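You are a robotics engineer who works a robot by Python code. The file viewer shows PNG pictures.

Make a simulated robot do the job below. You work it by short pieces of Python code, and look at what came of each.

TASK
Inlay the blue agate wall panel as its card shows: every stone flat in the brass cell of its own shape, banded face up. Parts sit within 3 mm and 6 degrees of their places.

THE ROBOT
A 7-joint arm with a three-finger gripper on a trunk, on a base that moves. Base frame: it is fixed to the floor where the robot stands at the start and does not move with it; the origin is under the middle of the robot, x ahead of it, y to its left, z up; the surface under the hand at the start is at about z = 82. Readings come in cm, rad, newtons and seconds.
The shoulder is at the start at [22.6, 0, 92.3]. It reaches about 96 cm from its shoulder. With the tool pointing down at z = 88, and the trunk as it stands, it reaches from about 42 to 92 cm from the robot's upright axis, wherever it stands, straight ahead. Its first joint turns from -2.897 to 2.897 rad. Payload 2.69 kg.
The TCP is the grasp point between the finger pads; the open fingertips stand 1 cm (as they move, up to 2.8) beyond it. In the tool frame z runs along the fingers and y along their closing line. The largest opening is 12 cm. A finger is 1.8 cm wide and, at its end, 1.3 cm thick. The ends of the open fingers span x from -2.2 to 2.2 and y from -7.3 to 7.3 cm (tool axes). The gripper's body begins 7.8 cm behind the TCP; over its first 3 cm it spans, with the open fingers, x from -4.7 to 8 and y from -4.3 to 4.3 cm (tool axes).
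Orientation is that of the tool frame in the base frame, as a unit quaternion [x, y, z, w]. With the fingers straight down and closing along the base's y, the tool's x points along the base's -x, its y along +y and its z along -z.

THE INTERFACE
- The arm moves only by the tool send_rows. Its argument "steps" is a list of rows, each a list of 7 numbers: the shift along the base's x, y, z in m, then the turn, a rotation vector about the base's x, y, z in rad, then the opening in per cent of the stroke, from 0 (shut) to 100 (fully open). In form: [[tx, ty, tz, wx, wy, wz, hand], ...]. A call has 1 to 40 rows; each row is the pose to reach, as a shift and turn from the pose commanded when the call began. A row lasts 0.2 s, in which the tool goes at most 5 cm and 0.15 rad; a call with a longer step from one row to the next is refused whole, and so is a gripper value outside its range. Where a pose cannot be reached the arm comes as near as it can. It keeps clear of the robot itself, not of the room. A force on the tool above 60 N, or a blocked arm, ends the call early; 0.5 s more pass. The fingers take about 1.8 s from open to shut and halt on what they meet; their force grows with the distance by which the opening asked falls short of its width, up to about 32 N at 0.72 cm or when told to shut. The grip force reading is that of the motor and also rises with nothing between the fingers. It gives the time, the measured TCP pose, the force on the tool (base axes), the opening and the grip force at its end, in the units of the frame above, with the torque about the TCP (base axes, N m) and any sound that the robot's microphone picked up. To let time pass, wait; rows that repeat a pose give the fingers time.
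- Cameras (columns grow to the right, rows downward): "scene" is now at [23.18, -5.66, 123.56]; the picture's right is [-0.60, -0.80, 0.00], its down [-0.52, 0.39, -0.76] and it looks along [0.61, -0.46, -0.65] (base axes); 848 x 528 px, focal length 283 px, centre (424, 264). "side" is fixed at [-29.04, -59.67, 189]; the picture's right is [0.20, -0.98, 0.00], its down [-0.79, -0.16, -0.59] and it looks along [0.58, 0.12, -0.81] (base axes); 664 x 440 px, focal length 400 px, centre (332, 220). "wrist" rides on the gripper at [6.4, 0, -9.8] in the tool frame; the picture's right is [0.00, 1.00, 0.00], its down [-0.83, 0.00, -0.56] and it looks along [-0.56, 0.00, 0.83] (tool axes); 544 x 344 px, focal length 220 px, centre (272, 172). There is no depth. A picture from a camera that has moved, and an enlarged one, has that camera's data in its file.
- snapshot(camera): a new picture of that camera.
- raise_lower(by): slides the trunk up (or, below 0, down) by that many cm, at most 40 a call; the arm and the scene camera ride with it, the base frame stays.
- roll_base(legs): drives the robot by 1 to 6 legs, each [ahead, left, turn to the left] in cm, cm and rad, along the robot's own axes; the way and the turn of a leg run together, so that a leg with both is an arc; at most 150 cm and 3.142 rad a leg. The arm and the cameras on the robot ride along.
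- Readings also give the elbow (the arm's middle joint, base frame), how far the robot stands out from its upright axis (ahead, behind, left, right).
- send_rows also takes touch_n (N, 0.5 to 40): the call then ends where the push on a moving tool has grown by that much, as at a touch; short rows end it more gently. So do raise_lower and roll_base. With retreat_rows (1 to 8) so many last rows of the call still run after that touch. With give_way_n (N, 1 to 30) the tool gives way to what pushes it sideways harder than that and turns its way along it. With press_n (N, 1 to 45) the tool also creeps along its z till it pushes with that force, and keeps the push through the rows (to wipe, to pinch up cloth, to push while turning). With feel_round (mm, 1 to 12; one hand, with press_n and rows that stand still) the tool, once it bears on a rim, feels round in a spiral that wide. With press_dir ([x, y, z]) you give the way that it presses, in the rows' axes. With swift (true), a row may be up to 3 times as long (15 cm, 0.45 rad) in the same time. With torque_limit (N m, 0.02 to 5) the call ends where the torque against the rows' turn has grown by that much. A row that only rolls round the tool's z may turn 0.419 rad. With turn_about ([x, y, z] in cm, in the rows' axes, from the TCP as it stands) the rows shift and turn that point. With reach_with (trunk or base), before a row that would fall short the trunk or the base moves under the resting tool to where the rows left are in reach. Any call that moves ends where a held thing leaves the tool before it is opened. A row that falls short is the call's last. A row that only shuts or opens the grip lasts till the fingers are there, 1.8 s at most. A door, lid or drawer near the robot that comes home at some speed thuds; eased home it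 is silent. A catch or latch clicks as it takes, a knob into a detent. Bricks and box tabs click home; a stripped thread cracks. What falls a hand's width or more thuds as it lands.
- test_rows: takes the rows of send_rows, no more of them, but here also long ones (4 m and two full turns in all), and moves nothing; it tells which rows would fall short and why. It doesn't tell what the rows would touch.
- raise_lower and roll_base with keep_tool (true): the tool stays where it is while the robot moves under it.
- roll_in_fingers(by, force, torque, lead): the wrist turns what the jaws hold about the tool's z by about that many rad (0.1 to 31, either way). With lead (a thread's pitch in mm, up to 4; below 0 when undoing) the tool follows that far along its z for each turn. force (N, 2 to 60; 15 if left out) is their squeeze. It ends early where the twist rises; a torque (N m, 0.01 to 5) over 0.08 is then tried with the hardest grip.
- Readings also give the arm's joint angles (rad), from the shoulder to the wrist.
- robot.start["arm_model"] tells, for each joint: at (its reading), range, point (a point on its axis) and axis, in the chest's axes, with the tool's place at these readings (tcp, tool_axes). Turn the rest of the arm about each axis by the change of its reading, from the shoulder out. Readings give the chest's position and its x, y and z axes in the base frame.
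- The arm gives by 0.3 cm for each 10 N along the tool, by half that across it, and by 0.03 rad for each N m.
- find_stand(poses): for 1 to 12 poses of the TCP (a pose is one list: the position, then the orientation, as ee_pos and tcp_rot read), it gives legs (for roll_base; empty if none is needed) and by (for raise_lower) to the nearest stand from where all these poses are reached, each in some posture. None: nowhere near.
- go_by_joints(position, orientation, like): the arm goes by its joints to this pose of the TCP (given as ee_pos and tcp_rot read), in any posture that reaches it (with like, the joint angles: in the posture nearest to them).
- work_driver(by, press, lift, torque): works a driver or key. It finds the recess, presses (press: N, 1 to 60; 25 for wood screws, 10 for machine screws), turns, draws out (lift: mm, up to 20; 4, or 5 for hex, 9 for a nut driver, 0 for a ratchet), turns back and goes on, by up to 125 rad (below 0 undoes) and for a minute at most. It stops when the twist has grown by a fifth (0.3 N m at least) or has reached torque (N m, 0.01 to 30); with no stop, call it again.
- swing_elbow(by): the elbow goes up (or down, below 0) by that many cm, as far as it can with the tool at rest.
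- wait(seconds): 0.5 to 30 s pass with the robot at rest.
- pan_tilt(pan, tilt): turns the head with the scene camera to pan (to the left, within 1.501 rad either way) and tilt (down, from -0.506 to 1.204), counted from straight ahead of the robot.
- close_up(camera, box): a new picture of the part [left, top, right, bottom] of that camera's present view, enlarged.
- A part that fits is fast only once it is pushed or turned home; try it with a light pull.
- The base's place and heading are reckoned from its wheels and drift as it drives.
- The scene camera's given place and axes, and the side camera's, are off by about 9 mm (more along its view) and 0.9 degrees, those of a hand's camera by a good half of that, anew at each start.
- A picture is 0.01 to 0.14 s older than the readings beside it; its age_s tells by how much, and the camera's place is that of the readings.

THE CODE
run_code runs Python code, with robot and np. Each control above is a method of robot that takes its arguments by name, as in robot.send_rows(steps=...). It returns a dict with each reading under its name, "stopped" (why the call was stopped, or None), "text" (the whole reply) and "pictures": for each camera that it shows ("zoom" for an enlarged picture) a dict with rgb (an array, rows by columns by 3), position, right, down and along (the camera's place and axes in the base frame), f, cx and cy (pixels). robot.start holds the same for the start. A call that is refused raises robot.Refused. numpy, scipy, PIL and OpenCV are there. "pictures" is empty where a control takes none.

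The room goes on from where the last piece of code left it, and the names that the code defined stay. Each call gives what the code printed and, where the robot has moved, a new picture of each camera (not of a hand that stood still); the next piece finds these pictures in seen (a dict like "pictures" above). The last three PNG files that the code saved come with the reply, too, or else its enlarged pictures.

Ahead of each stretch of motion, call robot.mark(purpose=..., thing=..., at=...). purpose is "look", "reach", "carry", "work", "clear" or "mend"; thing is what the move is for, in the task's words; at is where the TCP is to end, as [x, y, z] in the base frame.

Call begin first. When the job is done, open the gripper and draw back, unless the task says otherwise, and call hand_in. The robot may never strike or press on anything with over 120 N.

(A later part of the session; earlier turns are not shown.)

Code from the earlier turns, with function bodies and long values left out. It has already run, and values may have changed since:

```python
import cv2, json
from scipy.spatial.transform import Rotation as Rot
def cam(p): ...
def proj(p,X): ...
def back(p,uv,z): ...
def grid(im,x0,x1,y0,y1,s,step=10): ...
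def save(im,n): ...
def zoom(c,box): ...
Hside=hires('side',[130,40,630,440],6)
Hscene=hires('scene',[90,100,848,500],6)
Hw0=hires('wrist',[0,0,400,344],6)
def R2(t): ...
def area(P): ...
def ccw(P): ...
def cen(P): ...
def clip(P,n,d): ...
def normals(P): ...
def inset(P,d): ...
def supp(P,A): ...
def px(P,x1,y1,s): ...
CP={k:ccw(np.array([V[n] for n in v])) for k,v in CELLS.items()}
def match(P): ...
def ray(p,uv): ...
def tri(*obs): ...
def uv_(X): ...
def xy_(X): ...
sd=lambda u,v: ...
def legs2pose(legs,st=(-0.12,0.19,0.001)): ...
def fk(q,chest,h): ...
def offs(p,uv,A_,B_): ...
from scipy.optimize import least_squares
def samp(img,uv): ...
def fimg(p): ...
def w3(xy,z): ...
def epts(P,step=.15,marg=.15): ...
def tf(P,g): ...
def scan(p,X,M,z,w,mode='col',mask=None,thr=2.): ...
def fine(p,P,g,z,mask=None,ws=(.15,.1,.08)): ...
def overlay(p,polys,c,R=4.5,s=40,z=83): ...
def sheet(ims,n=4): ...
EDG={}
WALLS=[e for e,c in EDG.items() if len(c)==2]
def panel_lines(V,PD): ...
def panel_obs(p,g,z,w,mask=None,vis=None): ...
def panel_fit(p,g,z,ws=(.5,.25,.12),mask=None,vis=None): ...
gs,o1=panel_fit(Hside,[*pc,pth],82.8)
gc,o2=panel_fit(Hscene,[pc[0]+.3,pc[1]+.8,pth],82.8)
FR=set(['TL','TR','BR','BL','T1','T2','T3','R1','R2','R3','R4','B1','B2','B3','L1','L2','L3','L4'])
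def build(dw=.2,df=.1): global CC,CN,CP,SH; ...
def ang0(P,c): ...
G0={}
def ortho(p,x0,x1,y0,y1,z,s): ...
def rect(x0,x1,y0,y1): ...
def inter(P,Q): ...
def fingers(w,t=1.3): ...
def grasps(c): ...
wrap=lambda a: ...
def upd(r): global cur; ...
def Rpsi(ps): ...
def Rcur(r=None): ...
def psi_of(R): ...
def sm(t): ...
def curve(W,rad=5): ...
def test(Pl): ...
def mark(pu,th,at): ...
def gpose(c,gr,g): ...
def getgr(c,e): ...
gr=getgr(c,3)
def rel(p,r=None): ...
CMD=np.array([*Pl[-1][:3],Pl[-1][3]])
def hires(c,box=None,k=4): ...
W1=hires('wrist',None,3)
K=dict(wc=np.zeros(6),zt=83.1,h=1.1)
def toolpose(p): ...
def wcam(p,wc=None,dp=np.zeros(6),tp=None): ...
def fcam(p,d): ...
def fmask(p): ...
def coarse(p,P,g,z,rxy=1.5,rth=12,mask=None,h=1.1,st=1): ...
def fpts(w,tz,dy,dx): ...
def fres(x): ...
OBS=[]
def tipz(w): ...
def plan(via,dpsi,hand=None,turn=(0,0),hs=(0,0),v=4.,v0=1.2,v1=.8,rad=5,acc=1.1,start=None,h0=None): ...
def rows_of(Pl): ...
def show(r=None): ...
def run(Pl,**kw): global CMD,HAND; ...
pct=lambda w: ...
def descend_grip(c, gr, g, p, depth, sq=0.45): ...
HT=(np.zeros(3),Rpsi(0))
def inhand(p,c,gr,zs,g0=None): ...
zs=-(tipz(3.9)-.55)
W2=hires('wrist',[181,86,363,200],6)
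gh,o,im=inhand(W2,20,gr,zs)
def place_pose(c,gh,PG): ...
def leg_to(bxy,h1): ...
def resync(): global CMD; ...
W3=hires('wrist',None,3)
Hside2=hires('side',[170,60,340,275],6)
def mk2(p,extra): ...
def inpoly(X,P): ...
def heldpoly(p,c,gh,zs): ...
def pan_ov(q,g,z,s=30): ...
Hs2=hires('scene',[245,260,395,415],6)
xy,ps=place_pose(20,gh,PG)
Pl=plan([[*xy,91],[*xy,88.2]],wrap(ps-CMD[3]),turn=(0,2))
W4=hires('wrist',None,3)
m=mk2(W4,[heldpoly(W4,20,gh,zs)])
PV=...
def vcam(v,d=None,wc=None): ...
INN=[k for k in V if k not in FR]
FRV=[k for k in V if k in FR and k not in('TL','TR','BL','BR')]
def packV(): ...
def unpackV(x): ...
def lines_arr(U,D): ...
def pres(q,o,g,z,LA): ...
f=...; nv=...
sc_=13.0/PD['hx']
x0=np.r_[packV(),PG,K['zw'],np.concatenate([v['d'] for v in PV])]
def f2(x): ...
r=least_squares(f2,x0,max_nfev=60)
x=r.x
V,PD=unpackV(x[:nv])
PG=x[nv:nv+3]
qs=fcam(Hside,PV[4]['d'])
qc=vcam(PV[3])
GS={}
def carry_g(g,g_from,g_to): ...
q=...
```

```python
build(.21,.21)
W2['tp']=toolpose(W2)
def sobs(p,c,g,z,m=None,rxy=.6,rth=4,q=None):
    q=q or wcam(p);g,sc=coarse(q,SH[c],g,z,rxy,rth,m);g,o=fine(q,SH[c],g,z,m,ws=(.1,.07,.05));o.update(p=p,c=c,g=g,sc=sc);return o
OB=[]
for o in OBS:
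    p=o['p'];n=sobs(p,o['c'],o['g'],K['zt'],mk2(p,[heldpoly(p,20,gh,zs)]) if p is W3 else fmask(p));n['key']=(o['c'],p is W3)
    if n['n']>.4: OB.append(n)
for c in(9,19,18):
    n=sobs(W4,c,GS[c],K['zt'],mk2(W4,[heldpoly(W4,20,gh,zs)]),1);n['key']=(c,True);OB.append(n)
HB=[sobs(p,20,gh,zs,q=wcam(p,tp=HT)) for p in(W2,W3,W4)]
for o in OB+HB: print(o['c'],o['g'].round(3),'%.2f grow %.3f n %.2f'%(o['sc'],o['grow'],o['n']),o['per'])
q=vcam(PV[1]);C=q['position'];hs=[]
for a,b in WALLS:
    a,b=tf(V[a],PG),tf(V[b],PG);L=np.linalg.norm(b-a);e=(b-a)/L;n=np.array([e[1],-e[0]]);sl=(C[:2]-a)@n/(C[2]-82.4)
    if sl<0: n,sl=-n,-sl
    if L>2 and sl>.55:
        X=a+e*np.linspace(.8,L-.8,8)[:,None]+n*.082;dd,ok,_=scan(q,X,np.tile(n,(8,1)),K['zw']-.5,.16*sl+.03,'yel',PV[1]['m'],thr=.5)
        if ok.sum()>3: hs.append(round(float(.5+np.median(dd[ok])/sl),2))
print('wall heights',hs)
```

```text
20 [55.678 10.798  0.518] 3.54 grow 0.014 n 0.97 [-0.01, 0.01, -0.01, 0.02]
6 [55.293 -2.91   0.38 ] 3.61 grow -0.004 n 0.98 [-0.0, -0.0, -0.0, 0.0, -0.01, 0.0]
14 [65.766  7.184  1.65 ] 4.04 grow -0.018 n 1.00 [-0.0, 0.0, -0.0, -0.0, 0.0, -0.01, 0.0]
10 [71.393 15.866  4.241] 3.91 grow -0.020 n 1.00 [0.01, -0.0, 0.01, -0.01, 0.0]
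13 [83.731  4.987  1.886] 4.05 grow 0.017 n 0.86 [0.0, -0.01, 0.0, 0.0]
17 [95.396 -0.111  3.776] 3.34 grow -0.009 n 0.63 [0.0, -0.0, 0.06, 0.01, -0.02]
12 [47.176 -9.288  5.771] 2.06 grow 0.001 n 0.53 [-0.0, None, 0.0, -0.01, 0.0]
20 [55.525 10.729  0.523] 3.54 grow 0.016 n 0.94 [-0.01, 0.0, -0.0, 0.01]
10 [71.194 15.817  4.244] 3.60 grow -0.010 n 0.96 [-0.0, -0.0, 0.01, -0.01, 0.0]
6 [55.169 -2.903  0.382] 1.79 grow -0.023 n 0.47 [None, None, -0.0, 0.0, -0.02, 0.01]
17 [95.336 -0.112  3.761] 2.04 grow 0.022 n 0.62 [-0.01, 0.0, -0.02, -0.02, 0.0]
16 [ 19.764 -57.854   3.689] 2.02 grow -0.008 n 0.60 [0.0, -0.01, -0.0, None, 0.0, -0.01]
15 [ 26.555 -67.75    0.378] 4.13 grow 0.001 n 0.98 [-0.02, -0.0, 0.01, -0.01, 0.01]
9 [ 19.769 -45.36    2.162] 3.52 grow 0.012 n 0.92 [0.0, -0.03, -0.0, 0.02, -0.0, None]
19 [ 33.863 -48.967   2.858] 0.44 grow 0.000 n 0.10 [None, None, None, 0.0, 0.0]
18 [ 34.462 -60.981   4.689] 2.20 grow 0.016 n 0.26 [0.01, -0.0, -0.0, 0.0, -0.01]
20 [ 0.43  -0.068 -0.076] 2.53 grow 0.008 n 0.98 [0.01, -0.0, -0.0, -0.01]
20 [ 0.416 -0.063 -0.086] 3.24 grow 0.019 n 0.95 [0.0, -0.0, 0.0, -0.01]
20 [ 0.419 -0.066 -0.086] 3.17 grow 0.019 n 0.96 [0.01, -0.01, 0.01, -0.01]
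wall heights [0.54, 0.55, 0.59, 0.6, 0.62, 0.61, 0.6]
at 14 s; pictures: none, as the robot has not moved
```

```python
OB=[o for o in OB if o['n']>.4]
def sres(q,o,g,z,grow=0):
    P=SH[o['c']];N,_=normals(P);X=(back(q,o['uv'],z)[:,:2]-g[:2])@R2(g[2]);n=N[o['I']];C=q['position']
    sl=((X-(C[:2]-g[:2])@R2(g[2]))*n).sum(1)/(C[2]-z)
    return (((X-P[o['I']])*n).sum(1)-grow)/np.sqrt(1+sl*sl)
rob=lambda e:np.sign(e)*np.sqrt(np.log1p(e*e))
def bundle(pics,OB,HB,POB,verbose=True):
    keys=list(dict.fromkeys(o['key'] for o in OB));gk={o['key']:o['g'] for o in OB};ip={id(p):i for i,p in enumerate(pics)};LA=lines_arr(V,PD)
    x0=np.r_[K['wc'],1,2.7,0,0,K['zt'],K['zw'],0,PG,np.zeros(6*len(pics)),np.concatenate([gk[k] for k in keys]),np.concatenate([np.r_[o['g'],o['z']] for o in HB])]
    a=16;b=a+6*len(pics);c_=b+3*len(keys)
    def f(x):
        wc=x[:6];zt,zw,gw=x[10:13];qs=[wcam(p,wc,x[a+6*i:a+6*i+6]) for i,p in enumerate(pics)];out=[fres(x[:10]),[gw/.015]]
        out.append((x[a:b].reshape(-1,6)/([.05]*3+[.002]*3)).ravel())
        for o in OB: k=c_*0+b+3*keys.index(o['key']);out.append(.35*rob(sres(qs[ip[id(o['p'])]],o,x[k:k+3],zt,gw)/.015))
        for o in POB: out.append(.35*rob(pres(qs[ip[id(o['p'])]],o,x[13:16],zw,LA)/.012))
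        for i,o in enumerate(HB):
            g=x[c_+4*i:c_+4*i+4];out.append(.35*rob(sres(wcam(o['p'],wc,tp=HT),o,g[:3],g[3],gw)/.015));out.append([(g[3]-(zt-o['zg']))/.06])
        return np.concatenate(out)
    r=least_squares(f,x0,max_nfev=50,x_scale='jac');x=r.x;sd=np.sqrt(np.diag(np.linalg.pinv(r.jac.T@r.jac)))
    print('wc',x[:6].round(4),sd[:6].round(4));print('fing',x[6:10].round(3),'zt zw grow',x[10:13].round(3),sd[10:13].round(3),'PG',x[13:16].round(3))
    if verbose: print(x[a:b].reshape(-1,6).round(3));print(x[c_:].reshape(-1,4).round(3))
    return x,{k:x[b+3*i:b+3*i+3] for i,k in enumerate(keys)}
for o in HB: o.update(z=zs,zg=85.32)
POB=[dict(PV[0]['o'],p=W3),dict(PV[1]['o'],p=W4)]
PICS=[Hw0,W1,W3,W4]
x,gk=bundle(PICS,OB,HB,POB)
```

```text
wc [-0.2502  0.0402  0.392  -0.0103  0.0066 -0.0004] [0.0306 0.0229 0.0666 0.0011 0.0011 0.0018]
fing [ 0.994  2.706  0.033 -0.004] zt zw grow [ 8.3101e+01  8.2984e+01 -4.0000e-03] [0.083 0.074 0.006] PG [ 42.908 -27.513  -0.614]
[[-0.064 -0.021  0.024 -0.002 -0.001  0.   ]
 [ 0.064  0.021  0.047  0.002 -0.002 -0.001]
 [-0.012 -0.084  0.033 -0.001  0.001  0.001]
 [ 0.012  0.084  0.023  0.004  0.    -0.001]]
[[ 0.39  -0.073 -0.077 -2.191]
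 [ 0.35  -0.071 -0.086 -2.142]
 [ 0.354 -0.074 -0.086 -2.144]]
at 14 s; pictures: none, as the robot has not moved
```

```python
K.update(wc=x[:6].copy(),zt=x[10],zw=x[11]);PG=x[13:16].copy()
for p in PICS: p.pop('fm',None)
gh=np.array([.354,-.072,-.086]);zs=-2.16
PLACED={}
def reach_ok(Pl):
    t=robot.test_rows(steps=rows_of(Pl))['text']
    if 'every row' not in t: raise RuntimeError(t)
def go(Pl,**kw): reach_ok(Pl);return run(Pl,**kw)
def visf(C):
    Ps=[tf(inset(SH[c],-.08),g) for c,g in PLACED.items()]
    def vis(X):
        ok=np.ones(len(X),bool)
        for z in(X[0,2]+.15,X[0,2]+.3,X[0,2]+.45,K['zw']+.6):
            Y=(X+(C-X)*((z-X[:,2])/(C[2]-X[:,2]))[:,None])[:,:2]
            for P in Ps: ok&=~inpoly(Y,P)
        return ok
    return vis
def loc_panel(p,m,ws=(.35,.2,.1),sxy=.3,use=()):
    dp=np.zeros(6);LA=lines_arr(V,PD);zp=K['zw']+K.get('top',.53)
    for w in ws:
        q=wcam(p,dp=dp);o=panel_obs(q,PG,K['zw'],w,m,visf(q['position']));so=[]
        if w<.15:
            for c in use:
                X,M,I=epts(SH[c],.2);g=PLACED[c];dd,ok,uv=scan(q,tf(X,g),M@R2(g[2]).T,zp,.07,mask=m)
                if ok.sum()>8: so.append(dict(c=c,uv=uv[ok],I=I[ok]))
        def f(d):
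            q=wcam(p,dp=d);return np.concatenate([.4*rob(pres(q,o,PG,K['zw'],LA)/(w/7)),d/[sxy,sxy,.08,.003,.003,.01]]+[.25*rob(sres(q,s,PLACED[s['c']],zp)/.025) for s in so])
        r=least_squares(f,dp,x_scale='jac');dp=r.x
    q=wcam(p,dp=dp);e=pres(q,o,PG,K['zw'],LA);t,R=toolpose(p);t=t+dp[:3];R=Rot.from_rotvec(dp[3:]).as_matrix()@R
    print('panel n',len(e),'res',np.percentile(abs(e),[50,85]).round(3),'dp',dp.round(3),'tool',t.round(2),'tilt',R[:2,2].round(4))
    return q,t,R,o
def inhand(p,c,g0,z0):
    q=wcam(p,tp=HT);o=sobs(p,c,g0,z0,q=q,rxy=.6,rth=5)
    r=least_squares(lambda a:np.r_[.35*rob(sres(q,o,a[:3],a[3])/.015),(a[3]-z0)/.05],np.r_[o['g'],z0]);e=sres(q,o,r.x[:3],r.x[3])
    print('in hand',r.x.round(3),'was',np.round([*g0,z0],3),'sc %.1f'%o['sc'],[round(float(np.median(e[o['I']==i])),2) for i in np.unique(o['I'])])
    return r.x[:3],r.x[3],o
def survey(c):
    global gh,zs,WP,STEP
    WP=p=hires('wrist',None,3);gh,zs,oh=inhand(p,c,gh,zs)
    q,t,R,o=loc_panel(p,mk2(p,[heldpoly(p,c,gh,zs)]),use=[k for k in PLACED if k in MEAS])
    Xs=t+R@Rpsi(0).T@np.r_[gh[:2],zs];dps=wrap(PG[2]-gh[2]-psi_of(R));xy=tf(CC[c],PG)
    d=xy-(t[:2]+R2(dps)@(Xs[:2]-t[:2]));STEP=dict(d=d,dps=dps,top=Xs[2],tip=t[2]-tipz(p['w']),q=q,R=R);print('step',d.round(3),round(dps,4),'stone top %.2f'%Xs[2])
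    im=p['rgb'].copy()
    for u in o['uv']: cv2.circle(im,(int(u[0]),int(u[1])),2,(255,0,0),-1)
    for u in oh['uv']: cv2.circle(im,(int(u[0]),int(u[1])),1,(0,255,0),-1)
    cv2.polylines(im,[np.round(proj(q,w3(tf(CP[c],PG),K['zw']))*16-8).astype(np.int32)],True,(255,255,0),1,cv2.LINE_AA,4)
    save(im[100:700,430:1200],'a.png')
MEAS=set()
xy,ps=place_pose(20,gh,PG);mark('carry','stone for cell 20',[*xy,88.4])
upd(robot.raise_lower(by=-9.3,keep_tool=True));resync();show()
go(plan([[*xy,89.8],[*xy,88.4]],wrap(ps-CMD[3]),turn=(0,1),rad=2))
survey(20)
```

```text
t 16.5 pos [30.12, -32.86, 91.22] psi -0.528 dev [-0.07 -0.02  0.02] 0.000 tilt [-0.001  0.002] F [0.2, -0.4, -0.6] w 3.97 gf 19.2 q7 -1.716 elb [5.89, -58.91, 108.56] trunk 9.8 stop None
t 17.7 pos [29.22, -27.64, 88.28] psi -0.530 dev [-0.19  0.01 -0.12] -0.002 tilt [-0.003  0.003] F [-0.5, 0.2, -0.9] w 3.97 gf 18.8 q7 -1.515 elb [10.65, -58.65, 108.58] trunk 9.8 stop None
in hand [ 0.36  -0.068 -0.085 -2.152] was [ 0.354 -0.072 -0.086 -2.16 ] sc 3.2 [0.0, -0.0, 0.0, -0.01]
panel n 405 res [0.005 0.013] dp [ 0.077  0.062  0.178 -0.     0.001  0.001] tool [ 29.35 -27.56  88.44] tilt [-0.0026  0.0017]
step [ 0.061 -0.096] -0.0017 stone top 86.29
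at 18 s; pictures: scene, wrist, side, a.png
```

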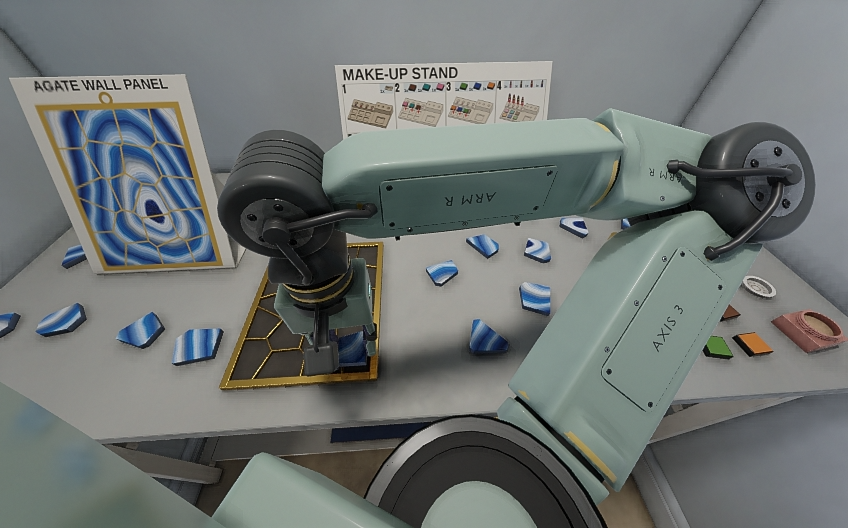

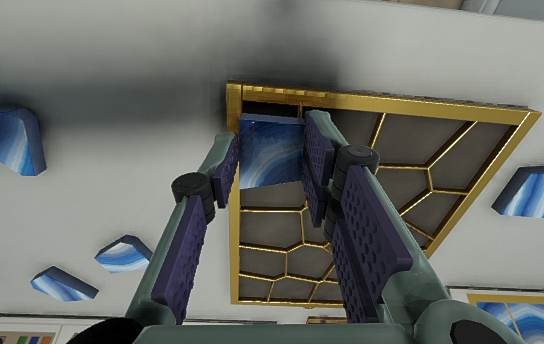

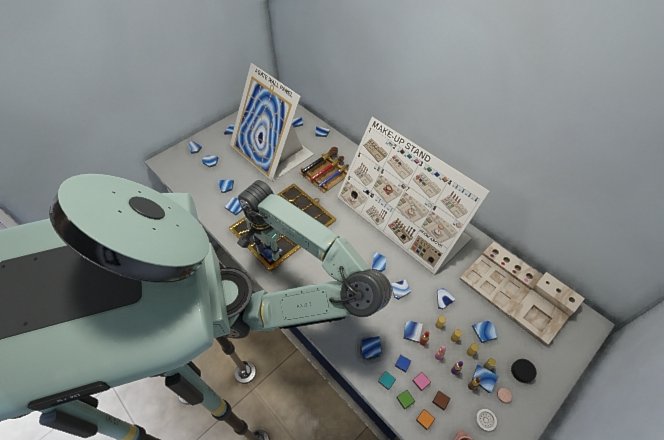

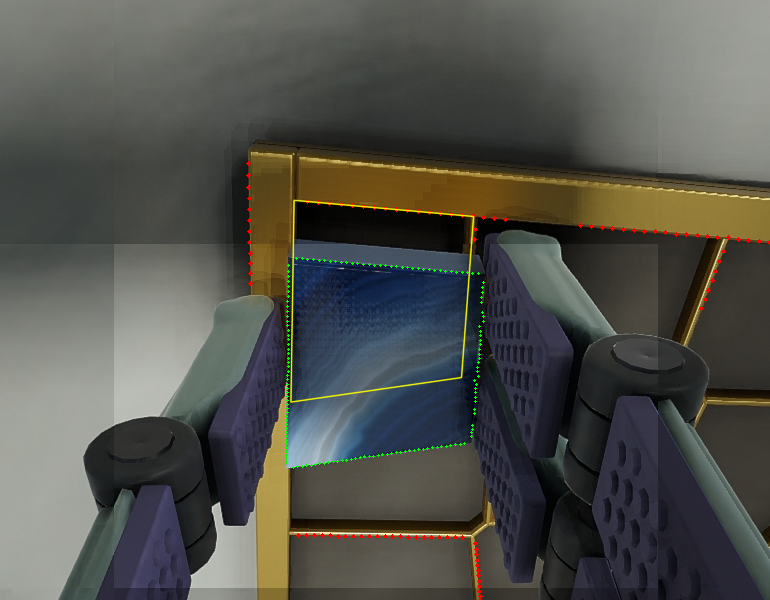

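```python
def lower_in(c,over=None,extra=.06):
    S=STEP;ztop=K['zw']+.53
    if over is None: over=any(k in PLACED for k in gr['cov'])
    dz=min(S['top']-ztop,S['tip']-(ztop+.06 if over else K['zw']))
    T=np.array([*(CMD[:2]+S['d']),CMD[2]-dz-extra]);mark('carry',f'stone for cell {c}',T)
    ent=CMD[2]-(S['top']-1.13-K['zw'])   # TCP height at which the stone's underside is level with the wall tops
    z1=ent+.25;P1=plan([[*T[:2],min(CMD[2]-.5,z1+.8)],[*T[:2],z1]],S['dps'],turn=(0,.6),v=.5,v0=.4,v1=.25,rad=.6,acc=.15)
    zz=np.linspace(z1,T[2],max(2,int(np.ceil((z1-T[2])/.14)))+1)[1:]
    Pl=np.vstack([P1]+[np.r_[T[:2],z,P1[-1,3:]] for z in zz]);print('over',over,'entry %.2f end %.2f'%(ent,T[2]))
    return run(Pl,touch_n=3)
lower_in(20)
p=hires('wrist',[181,60,363,200],3);save(p['rgb'],'a.png')
```

```text
over False entry 86.22 end 85.68
t 19.5 pos [29.44, -27.81, 86.47] psi -0.528 dev [0. 0. 0.] 0.000 tilt [-0.001  0.002] F [-0.4, -0.7, 0.9] w 3.97 gf 18.3 q7 -1.508 elb [10.54, -58.73, 108.34] trunk 9.8 stop stopped in row 7: the force on the tool changed by as much as was asked; the commanded pose now lies on the row's line, as far along as the tool got
{'stopped in row 7': "the force on the tool changed by as much as was asked; the commanded pose now lies on the row's line, as far along as the tool got"}
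at 19 s; pictures: scene, wrist, side, a.png
```

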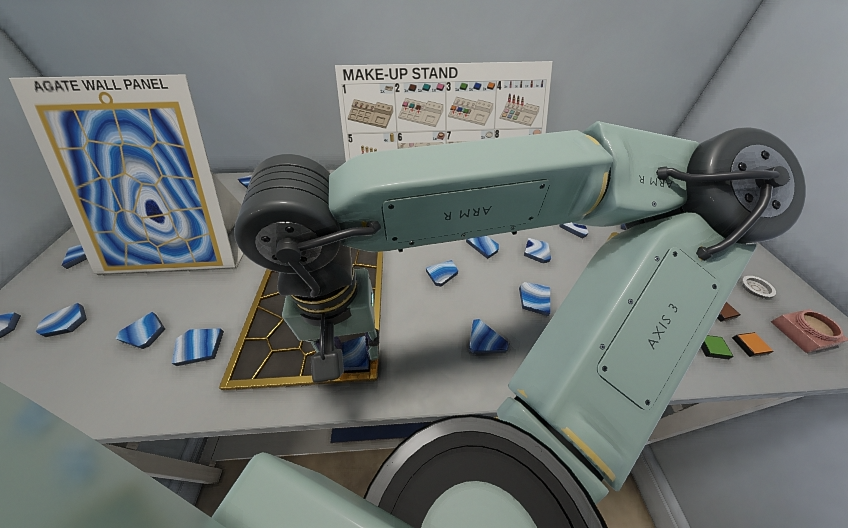

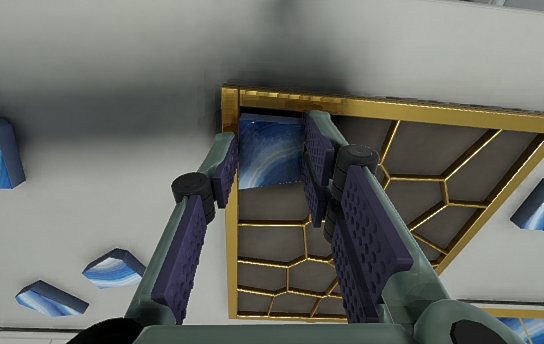

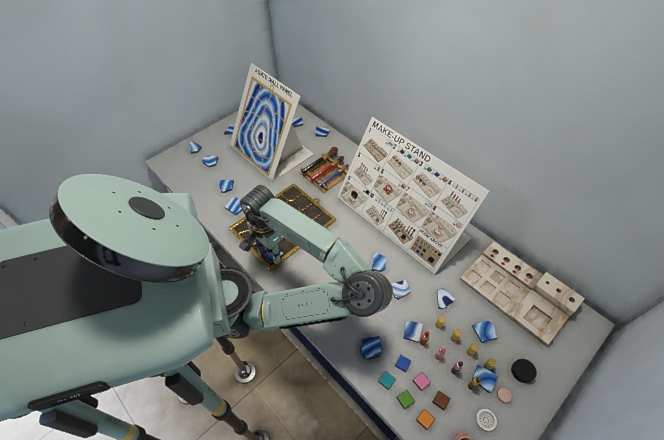

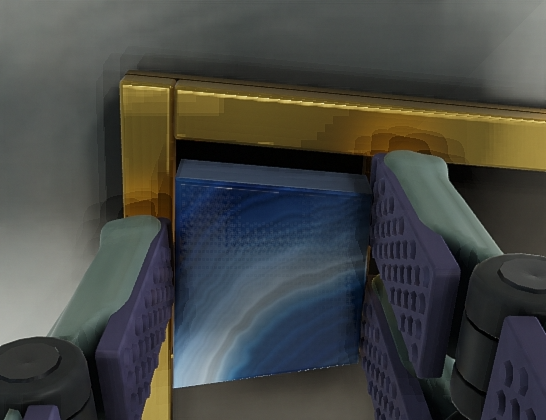

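```python
WP0=WP;STEP0=STEP
survey(20)
z=hires('wrist',[227,90,318,204],6)
q=wcam(z,tp=HT);im=z['rgb'].copy()
for zz,col in((zs,(0,255,0)),(zs-1.13,(255,0,0))): cv2.polylines(im,[np.round(proj(q,w3(tf(SH[20],gh),zz))*16-8).astype(np.int32)],True,col,1,cv2.LINE_AA,4)
save(np.hstack([z['rgb'],im]),'b.png')
zz=zoom('scene',[290,320,400,390]);save(zz['rgb'],'c.png')
```

```text
in hand [ 0.354 -0.068 -0.09  -2.116] was [ 0.36  -0.068 -0.085 -2.152] sc 3.2 [0.0, -0.0, 0.01, -0.01]
panel n 335 res [0.004 0.01 ] dp [-0.033  0.116  0.053 -0.001  0.001 -0.   ] tool [ 29.46 -27.65  86.58] tilt [-0.0011 -0.    ]
step [-0.05  -0.005] 0.0043 stone top 84.46
at 19 s; pictures: a.png, b.png, c.png
```

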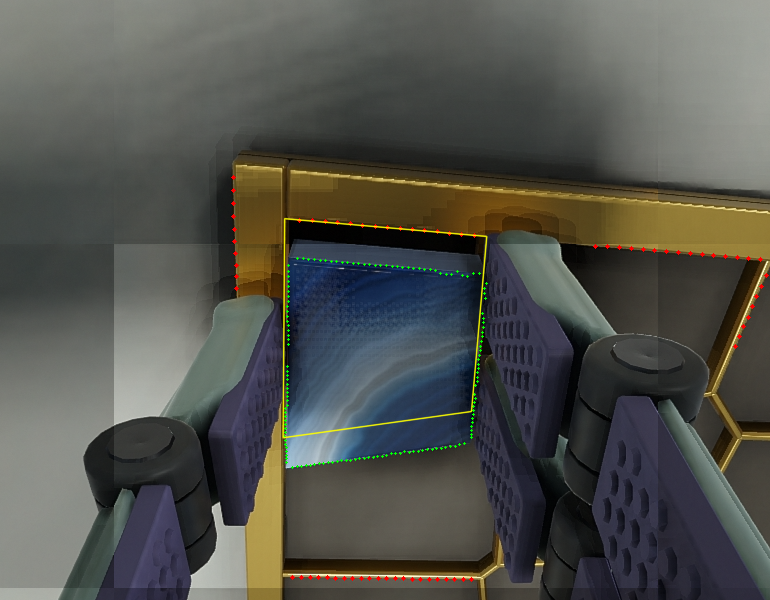

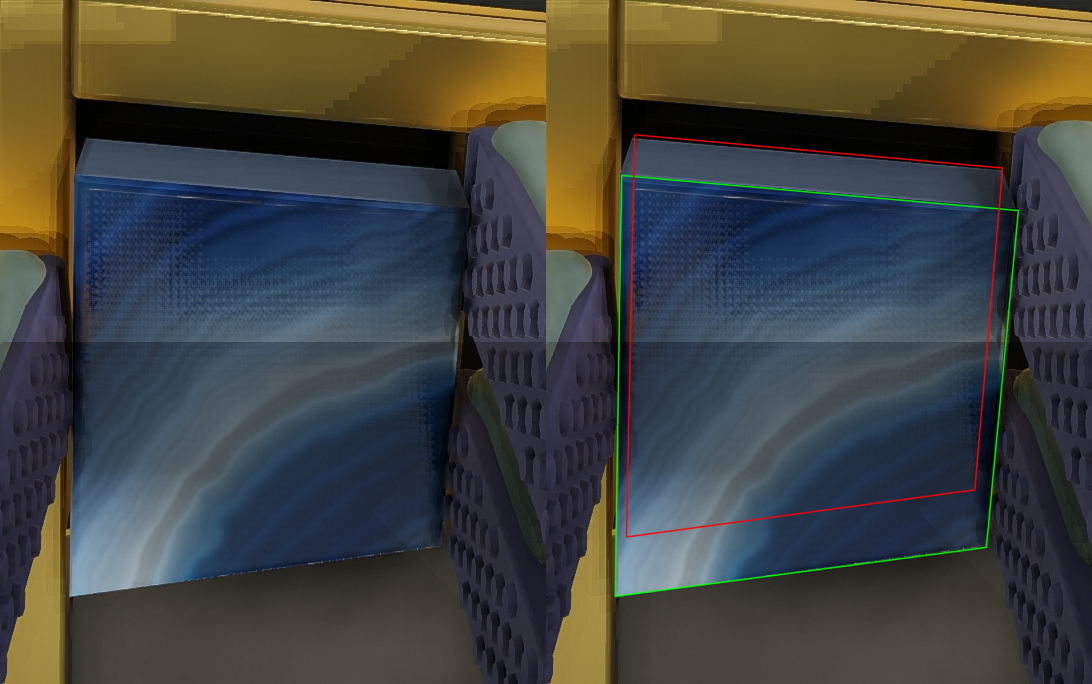

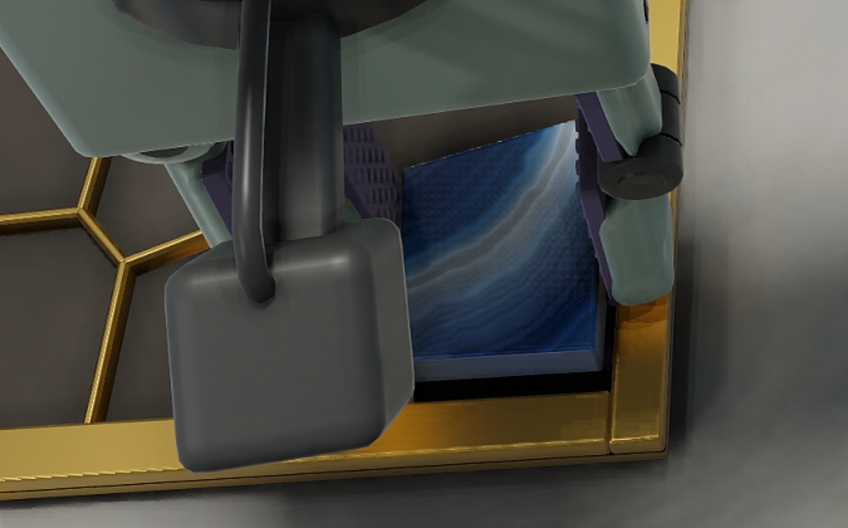

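```python
r=upd(robot.wait(seconds=0.6));print(r['text'])
Hs3=hires('scene',[210,245,400,400],6)
def reg_fixed(p,d0=None,ws=(.6,.3,.15,.1),m=None):
    d=np.zeros(6) if d0 is None else d0.copy();LA=lines_arr(V,PD)
    for w in ws:
        q=fcam(p,d);o=panel_obs(q,PG,K['zw'],w,m,visf(q['position']))
        d=least_squares(lambda d:np.r_[.4*rob(pres(fcam(p,d),o,PG,K['zw'],LA)/(w/7)),(d-PV[2]['d'])/[.3,.3,.3,.004,.004,.006]],d,x_scale='jac').x
    q=fcam(p,d);print('reg',d.round(3),len(o['I']),np.percentile(abs(pres(q,o,PG,K['zw'],LA)),[50,85]).round(3));return q,d
q3,d3=reg_fixed(Hs3,PV[2]['d'],ws=(.3,.15,.1))
zq=fcam(zz,d3);t_=STEP['q']
# wrist close view with the same camera pose
zw_=dict(t_,f=z['f'],cx=z['cx'],cy=z['cy'])
for n,a,b in(('top near R',(604,349),(76,175)),('bottom near R',(601,371),(86,139)),('top far R',(576,120),(70,596)),('top far L',(404,170),(440,546)),('frame in corner',(611,392),(74,97))):
    X,e=tri((zq,a),(zw_,b));print(n,((X[:2]-PG[:2])@R2(PG[2])).round(2),round(X[2],2),np.round(e,3))
print((SH[20]+CC[20]).round(2))
s_=zoom('side',[235,225,305,272])
```

```text
clock: 20.1
ee_pos: [29.44, -27.81, 86.47]
tcp_rot: [0.261, 0.965, 0.001, -0.001]
force: [-0.2, 0.5, 0.0]
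mean force: [-0.32, -0.05, 0.06]
wrist_torque: [-0.03, -0.01, -0.01]
grip_width: 3.97
grasp_force: 18.3
joint angles: [0.459, 1.927, -1.016, 2.534, -0.92, 1.566, -1.508]
elbow: [10.54, -58.73, 108.34]
trunk travel left (down, up): [-51.5, 9.8]
robot x, y, heading: [-4.37, -6.4, -1.072]
stands out: [61.6, 30.6, 30.6, 30.6]
chest position: [1.62, -17.03, 93.88]
chest axes: [[0.4781, -0.8783, 0.0], [0.8783, 0.4781, 0.0], [0.0, 0.0, 1.0]]
head pan, tilt: [0.4, 0.85]
reg [-0.175  0.423  0.371 -0.002 -0.001 -0.003] 381 [0.003 0.008]
top near R [-12.39  -9.83] 83.48 [0.012 0.012]
bottom near R [-12.69  -9.76] 83.23 [0.008 0.008]
top far R [-8.91 -9.5 ] 85.88 [0.151 0.151]
top far L [-8.77 -5.71] 84.18 [0.003 0.003]
frame in corner [-12.98  -9.92] 82.89 [0.002 0.002]
[[-12.79  -6.13]
 [-12.79  -9.76]
 [ -7.97  -9.76]
 [ -8.99  -5.79]]
at 20 s; pictures: scene, wrist, side, 236_zoom.png, 237_zoom.png, 238_zoom.png
```

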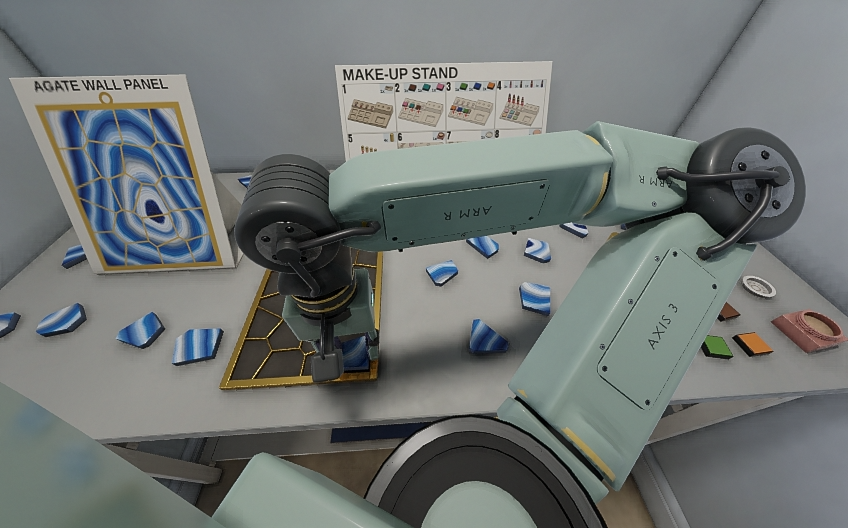

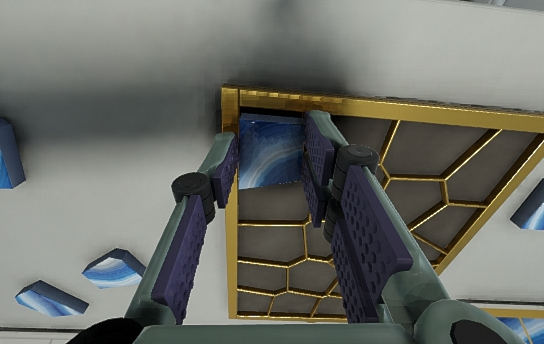

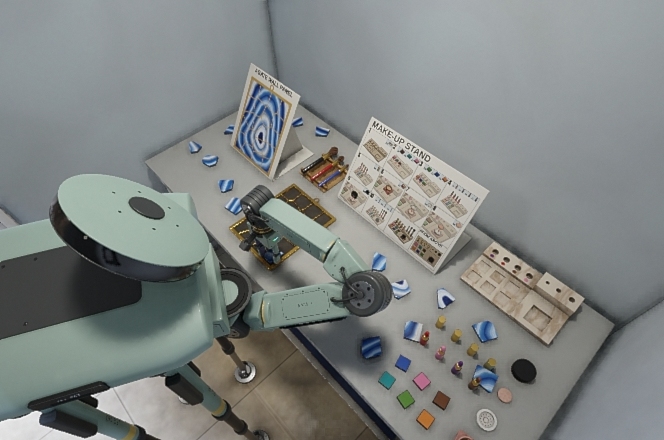

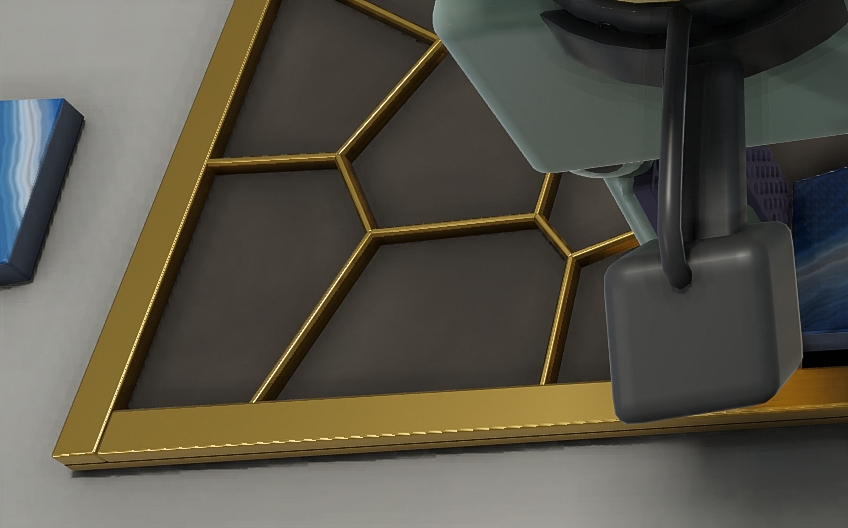

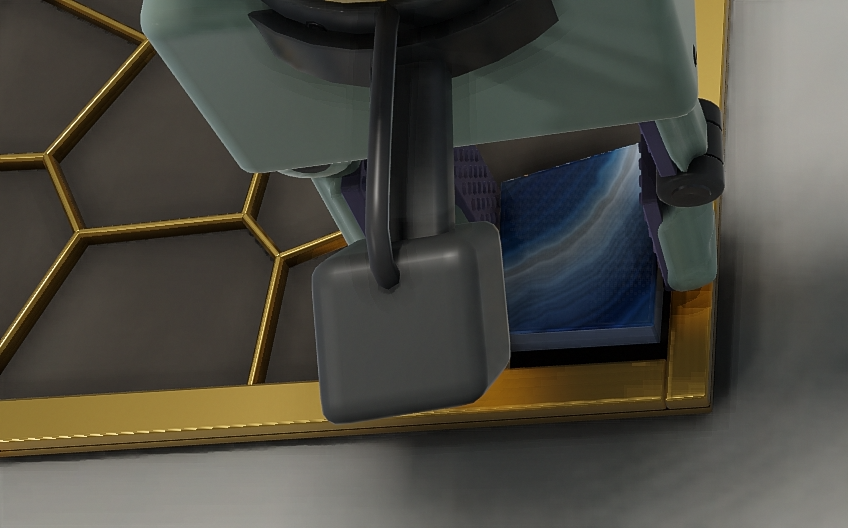

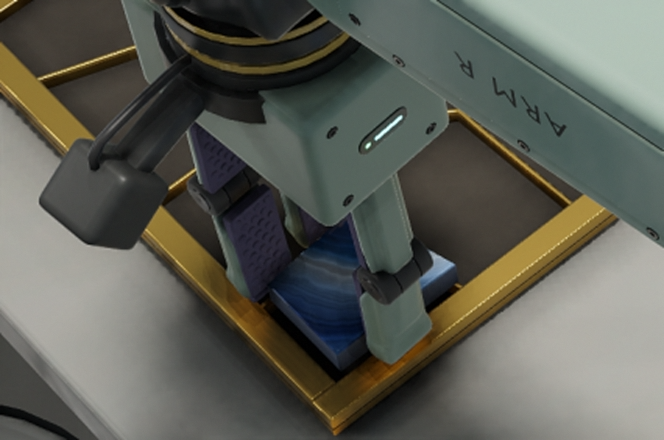

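```python
Hside3=hires('side',[225,178,336,272],6)
qd=fcam(Hside3,PV[4]['d']);o=panel_obs(qd,PG,K['zw'],.15);print(np.percentile(pres(qd,o,PG,K['zw'],lines_arr(V,PD)),[15,50,85]).round(3))
sq=fcam(s_,PV[4]['d'])
for n,a,b in(('top near R',(337,350),(76,175)),('bottom near R',(338,372),(86,139)),('top far R',(458,262),(70,596)),('top near L',(270,292),(468,210))):
    X,e=tri((sq,a),(zw_,b));print(n,((X[:2]-PG[:2])@R2(PG[2])).round(2),round(X[2],2),np.round(e,3))
im=cv2.resize(s_['rgb'][180:440,230:500],None,fx=3,fy=3,interpolation=cv2.INTER_CUBIC);im0=im.copy()
gS=np.r_[tf(CC[20],PG)-STEP['d'],PG[2]-STEP['dps']]
for P,zz_,col in((tf(SH[20],gS),STEP['top'],(0,255,0)),(tf(SH[20],gS),STEP['top']-1.13,(255,0,0)),(tf(CP[20],PG),K['zw'],(255,255,0))):
    cv2.polylines(im,[np.round((proj(sq,w3(P,zz_))-[230,180])*3*16-8).astype(np.int32)],True,col,1,cv2.LINE_AA,4)
save(np.hstack([im0,im]),'a.png')
```

```text
[-0.023 -0.007  0.005]
top near R [-12.63  -9.73] 84.27 [0.058 0.058]
bottom near R [-12.72  -9.77] 83.18 [0.052 0.052]
top far R [-7.58 -9.76] 84.06 [0.046 0.046]
top near L [-12.51  -5.98] 83.54 [0.1 0.1]
at 20 s; pictures: a.png
```

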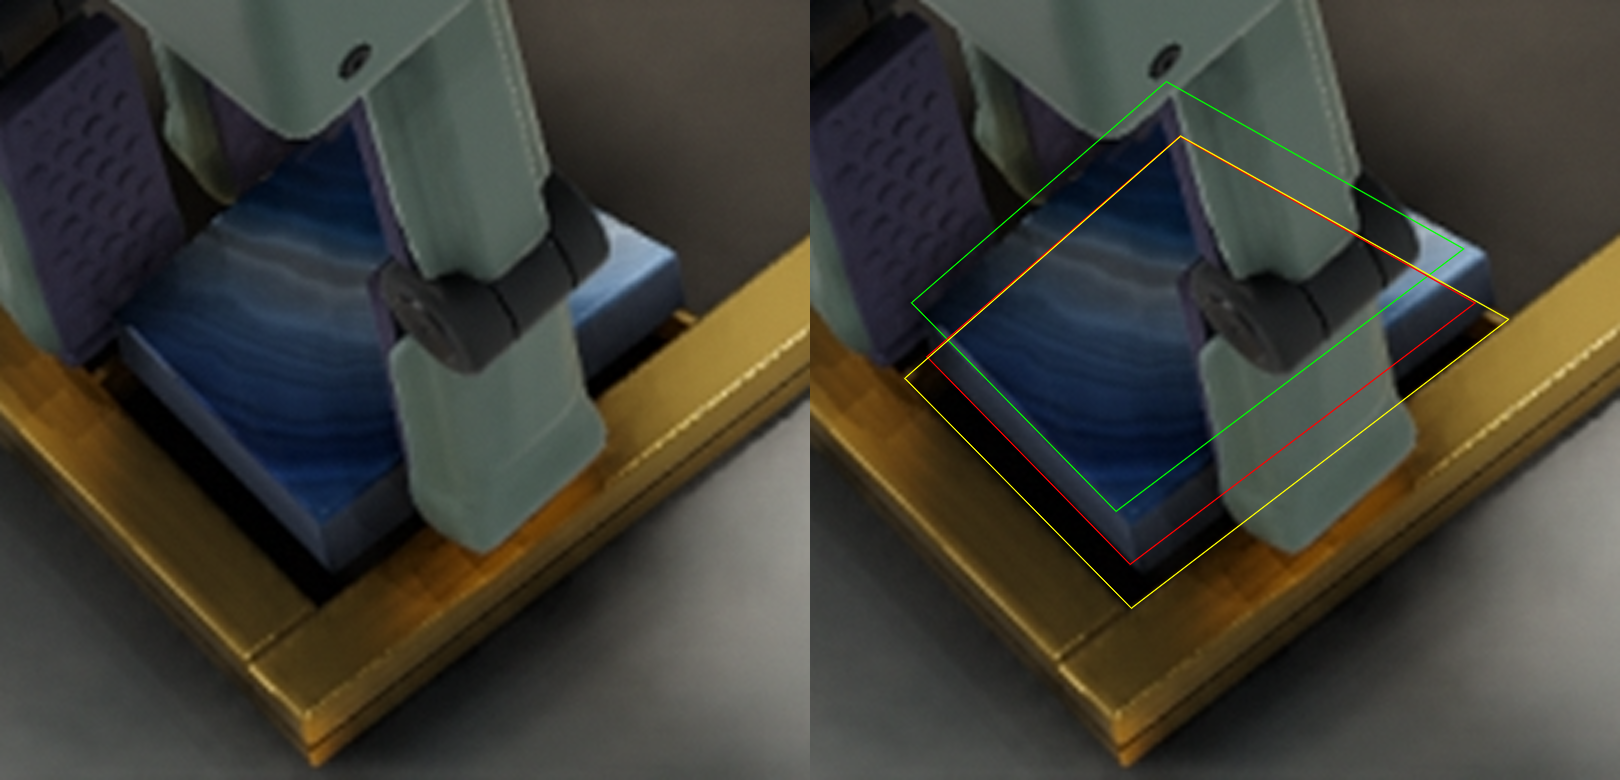

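```python
def vprofile(q,a,b,z0,z1,s=150,n=300):
    # picture unrolled on the upright plane through a-b
    zz=np.linspace(z1,z0,int((z1-z0)*s));t=np.linspace(0,1,n)
    X=np.concatenate([np.repeat((a+(b-a)*t[:,None])[None],len(zz),0),np.repeat(zz[:,None,None],n,1)],-1)
    im=np.nan_to_num(samp(q['rgb'].astype(np.float32),proj(q,X))).astype(np.uint8)
    for z in np.arange(np.ceil(z0*5)/5,z1,.2):
        r=int((z1-z)*s);cv2.line(im,(0,r),(25,r),(255,0,0),1);cv2.putText(im,'%.1f'%z,(28,r+4),0,.4,(255,0,0),1)
    return im
X_,Y_=PD['hx']+1,PD['hy']+1;T=lambda *p:tf(np.array(p,float),PG)
qW3=wcam(W3,dp=x[16+12:16+18]);qW4=wcam(W4,dp=x[16+18:16+24])
ims=[vprofile(vcam(PV[2]),T(-X_,5),T(-X_,0),81.2,83.6),vprofile(qW3,T(2,-Y_),T(6,-Y_),81.2,83.6),vprofile(vcam(PV[4]),T(0,-Y_),T(5,-Y_),81.2,83.6),vprofile(qW4,T(6,PD['hy']).copy()+0,T(-3,PD['hy']),81.2,83.6)]
save(np.hstack(ims),'a.png')
Hs4=hires('scene',[30,300,240,385],6);Hs5=hires('scene',[410,225,560,365],6)
q4=fcam(Hs4,d3);q5=fcam(Hs5,d3);ims=[]
for c,q in((12,q4),(6,q4),(14,q4),(19,q5),(9,q5),(16,q5),(15,q5),(18,q5)):
    g0=GS[c] if c in GS else gk[(c,False)]
    o=sobs(None,c,g0,K['zw']+.1,rxy=1.2,q=q);print(c,o['g'].round(2),'%.1f grow %.3f'%(o['sc'],o['grow']),o['per'])
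    ims.append(overlay(q,[(tf(SH[c],o['g']),(255,0,0))],o['g'],4,42,K['zw']+.1))
save(sheet(ims,4),'b.png')
```

```text
12 [47.05 -9.39  5.77] 3.9 grow -0.001 [-0.01, 0.03, -0.0, -0.0, 0.01]
6 [55.22 -3.03  0.38] 4.5 grow -0.008 [0.02, 0.0, -0.0, 0.0, -0.02, -0.0]
14 [65.75  7.03  1.64] 4.2 grow -0.007 [0.0, -0.0, 0.01, -0.01, -0.01, -0.01, 0.01]
19 [ 34.23 -48.9    2.86] 4.0 grow 0.014 [0.02, -0.01, 0.02, 0.01, -0.02]
9 [ 19.75 -45.17   2.16] 3.5 grow 0.001 [0.0, -0.01, 0.0, -0.01, 0.0, -0.0]
16 [ 19.68 -57.98   3.69] 3.7 grow 0.004 [0.01, -0.0, -0.01, 0.03, -0.0, -0.0]
15 [ 26.54 -67.88   0.38] 3.6 grow 0.001 [-0.04, -0.0, 0.01, -0.01, 0.01]
18 [ 34.38 -60.52   4.71] 3.4 grow 0.023 [-0.0, 0.0, 0.01, -0.0, None]
at 20 s; pictures: a.png, b.png
```

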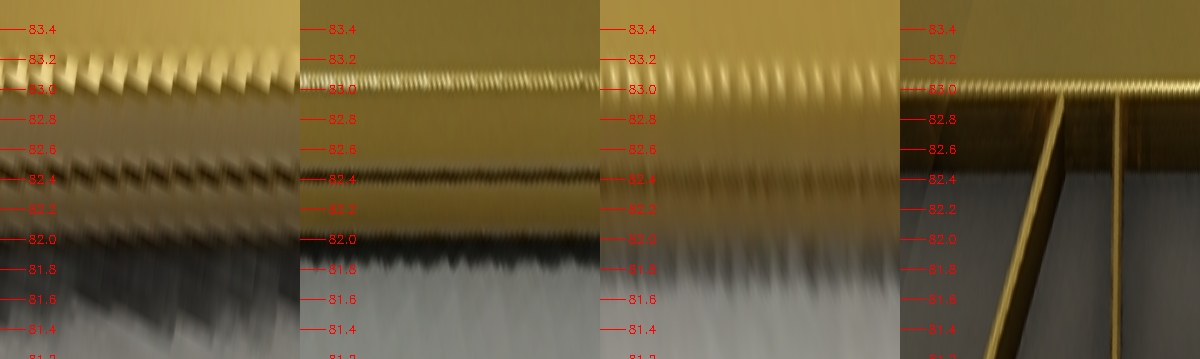

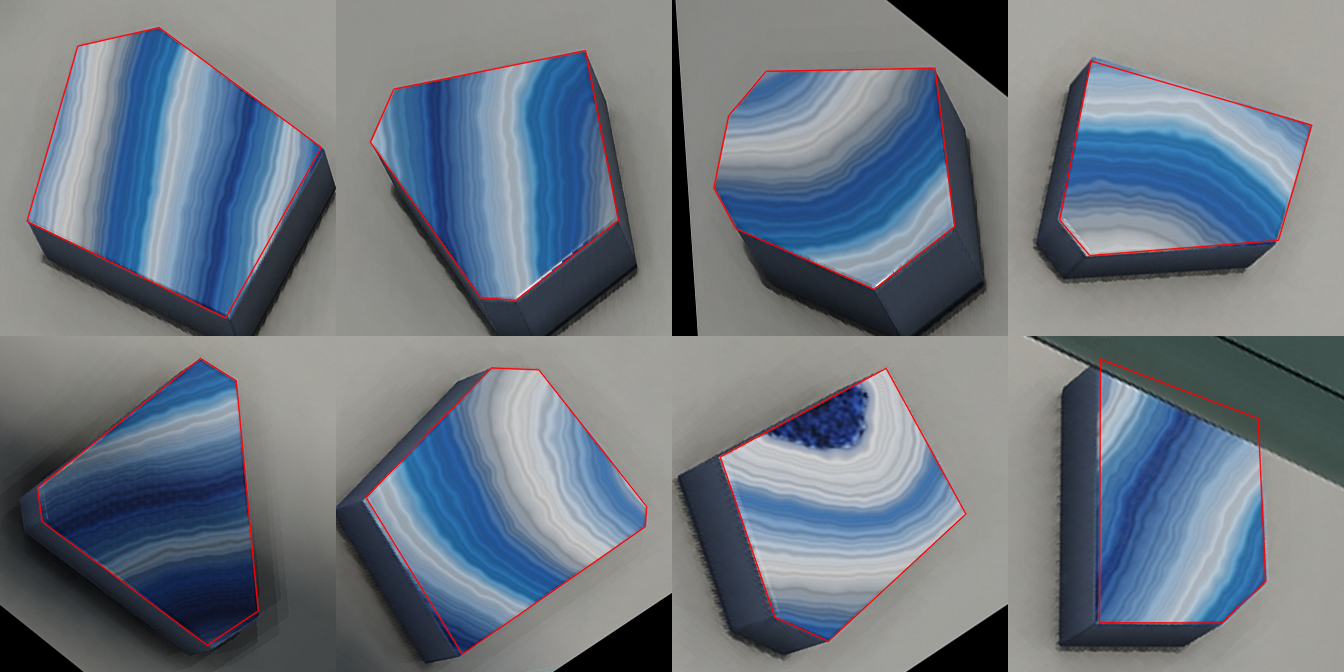

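```python
CCold=dict(CC);build(.21,.11)
def isF(c): return np.array([len(EDG[tuple(sorted((a,b)))])==1 for a,b in zip(CN[c],CN[c][1:]+CN[c][:1])])
print([c for c in SH if len(SH[c])!=len(CP[c])])
def edge_types(c):
    N,_=normals(SH[c]);N0,_=normals(CP[c]);return isF(c)[(N@N0.T).argmax(1)]
OO=[];ims=[]
L_=[(12,q4),(6,q4),(14,q4),(19,q5),(9,q5),(16,q5),(15,q5),(18,q5)]+[(c,qs) for c in(19,18,15,9,16,8,3,1,2)]+[(c,qc) for c in(19,18,9,16,3)]+[(20,wcam(W1)),(20,wcam(Hw0)),(13,wcam(Hw0)),(14,wcam(Hw0))]
for c,q in L_:
    g0=GS[c] if c in GS else gk[(c,False)]
    o=sobs(None,c,g0,K['zw']+.1,rxy=1.,q=q);o['q']=q;OO.append(o);print(c,'%.1f grow %.3f'%(o['sc'],o['grow']),[f"{'F' if t else ''}{v}" for t,v in zip(edge_types(c),o['per'])])
    if len(ims)<8: ims.append(overlay(q,[(tf(SH[c],o['g']),(255,0,0))],o['g'],4,36,K['zw']+.1))
def f3(x): return np.concatenate([rob(sres(o['q'],o,x[2+3*i:5+3*i],K['zw']+.1,np.where(edge_types(o['c'])[o['I']],x[1],x[0]))/.015) for i,o in enumerate(OO)])
r=least_squares(f3,np.r_[0,0,np.concatenate([o['g'] for o in OO])],x_scale='jac',max_nfev=30);print('dw,df',.21-r.x[0],.11-r.x[1])
save(sheet(ims,4),'b.png')
```

```text
[]
12 4.1 grow -0.012 ['0.0', 'F0.0', '0.0', '-0.0', '0.0']
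6 4.5 grow -0.008 ['0.02', '0.0', '-0.0', '0.0', '-0.02', '-0.0']
14 4.2 grow -0.007 ['0.0', '-0.0', '0.01', '-0.01', '-0.01', '-0.01', '0.01']
19 4.2 grow -0.004 ['F0.0', '-0.0', '0.01', '0.0', '0.0']
9 3.4 grow 0.002 ['-0.0', '-0.01', '0.0', '-0.0', '-0.0', 'F0.0']
16 4.0 grow 0.002 ['0.0', '-0.0', '-0.0', 'F0.0', '-0.0', '-0.0']
15 3.6 grow 0.001 ['-0.04', '-0.0', '0.01', '-0.01', '0.01']
18 3.5 grow -0.027 ['F-0.0', '0.01', '-0.01', '0.0', '-0.02']
19 4.0 grow -0.008 ['F-0.0', '-0.0', '0.03', '-0.01', '0.0']
18 3.6 grow -0.009 ['F0.0', '0.0', '0.0', '0.0', '-0.0']
15 4.1 grow -0.007 ['-0.04', '0.0', '-0.0', '0.0', '-0.0']
9 3.9 grow -0.017 ['-0.0', '0.0', '-0.0', '0.02', '-0.0', 'F0.01']
16 3.9 grow -0.006 ['-0.0', '0.0', '0.0', 'F0.0', '0.0', '0.04']
8 3.7 grow -0.009 ['0.0', 'F-0.0', '0.0', '-0.01', '-0.0']
3 4.2 grow -0.014 ['-0.01', '-0.01', '0.01', 'F-0.01', '0.01']
1 3.7 grow 0.003 ['-0.0', '0.02', '-0.01', 'F0.01', 'F-0.0']
2 3.8 grow -0.003 ['0.0', '0.01', '0.0', 'F-0.0', '0.0']
19 4.3 grow -0.005 ['F0.0', '0.0', '-0.0', '0.0', '-0.0']
18 4.1 grow -0.022 ['F-0.0', '0.01', '-0.02', '-0.0', '0.0']
9 4.3 grow 0.002 ['-0.0', '-0.02', '0.0', '0.01', '-0.0', 'F0.03']
16 3.9 grow 0.005 ['-0.0', '-0.01', '0.01', 'F-0.0', '0.0', '-0.01']
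3 3.9 grow -0.000 ['-0.01', 'None', '0.01', 'F-0.03', '0.01']
20 3.6 grow -0.016 ['F0.01', 'F-0.0', '0.0', '-0.01']
20 3.8 grow -0.003 ['F0.02', 'F-0.0', '0.01', '-0.02']
13 4.1 grow -0.009 ['-0.01', '0.02', '-0.0', 'F0.01']
14 4.1 grow -0.026 ['-0.0', '-0.0', '-0.0', '0.0', '0.0', '-0.01', '0.0']
dw,df 0.21606827244266566 0.11944546909515336
at 20 s; pictures: b.png
```

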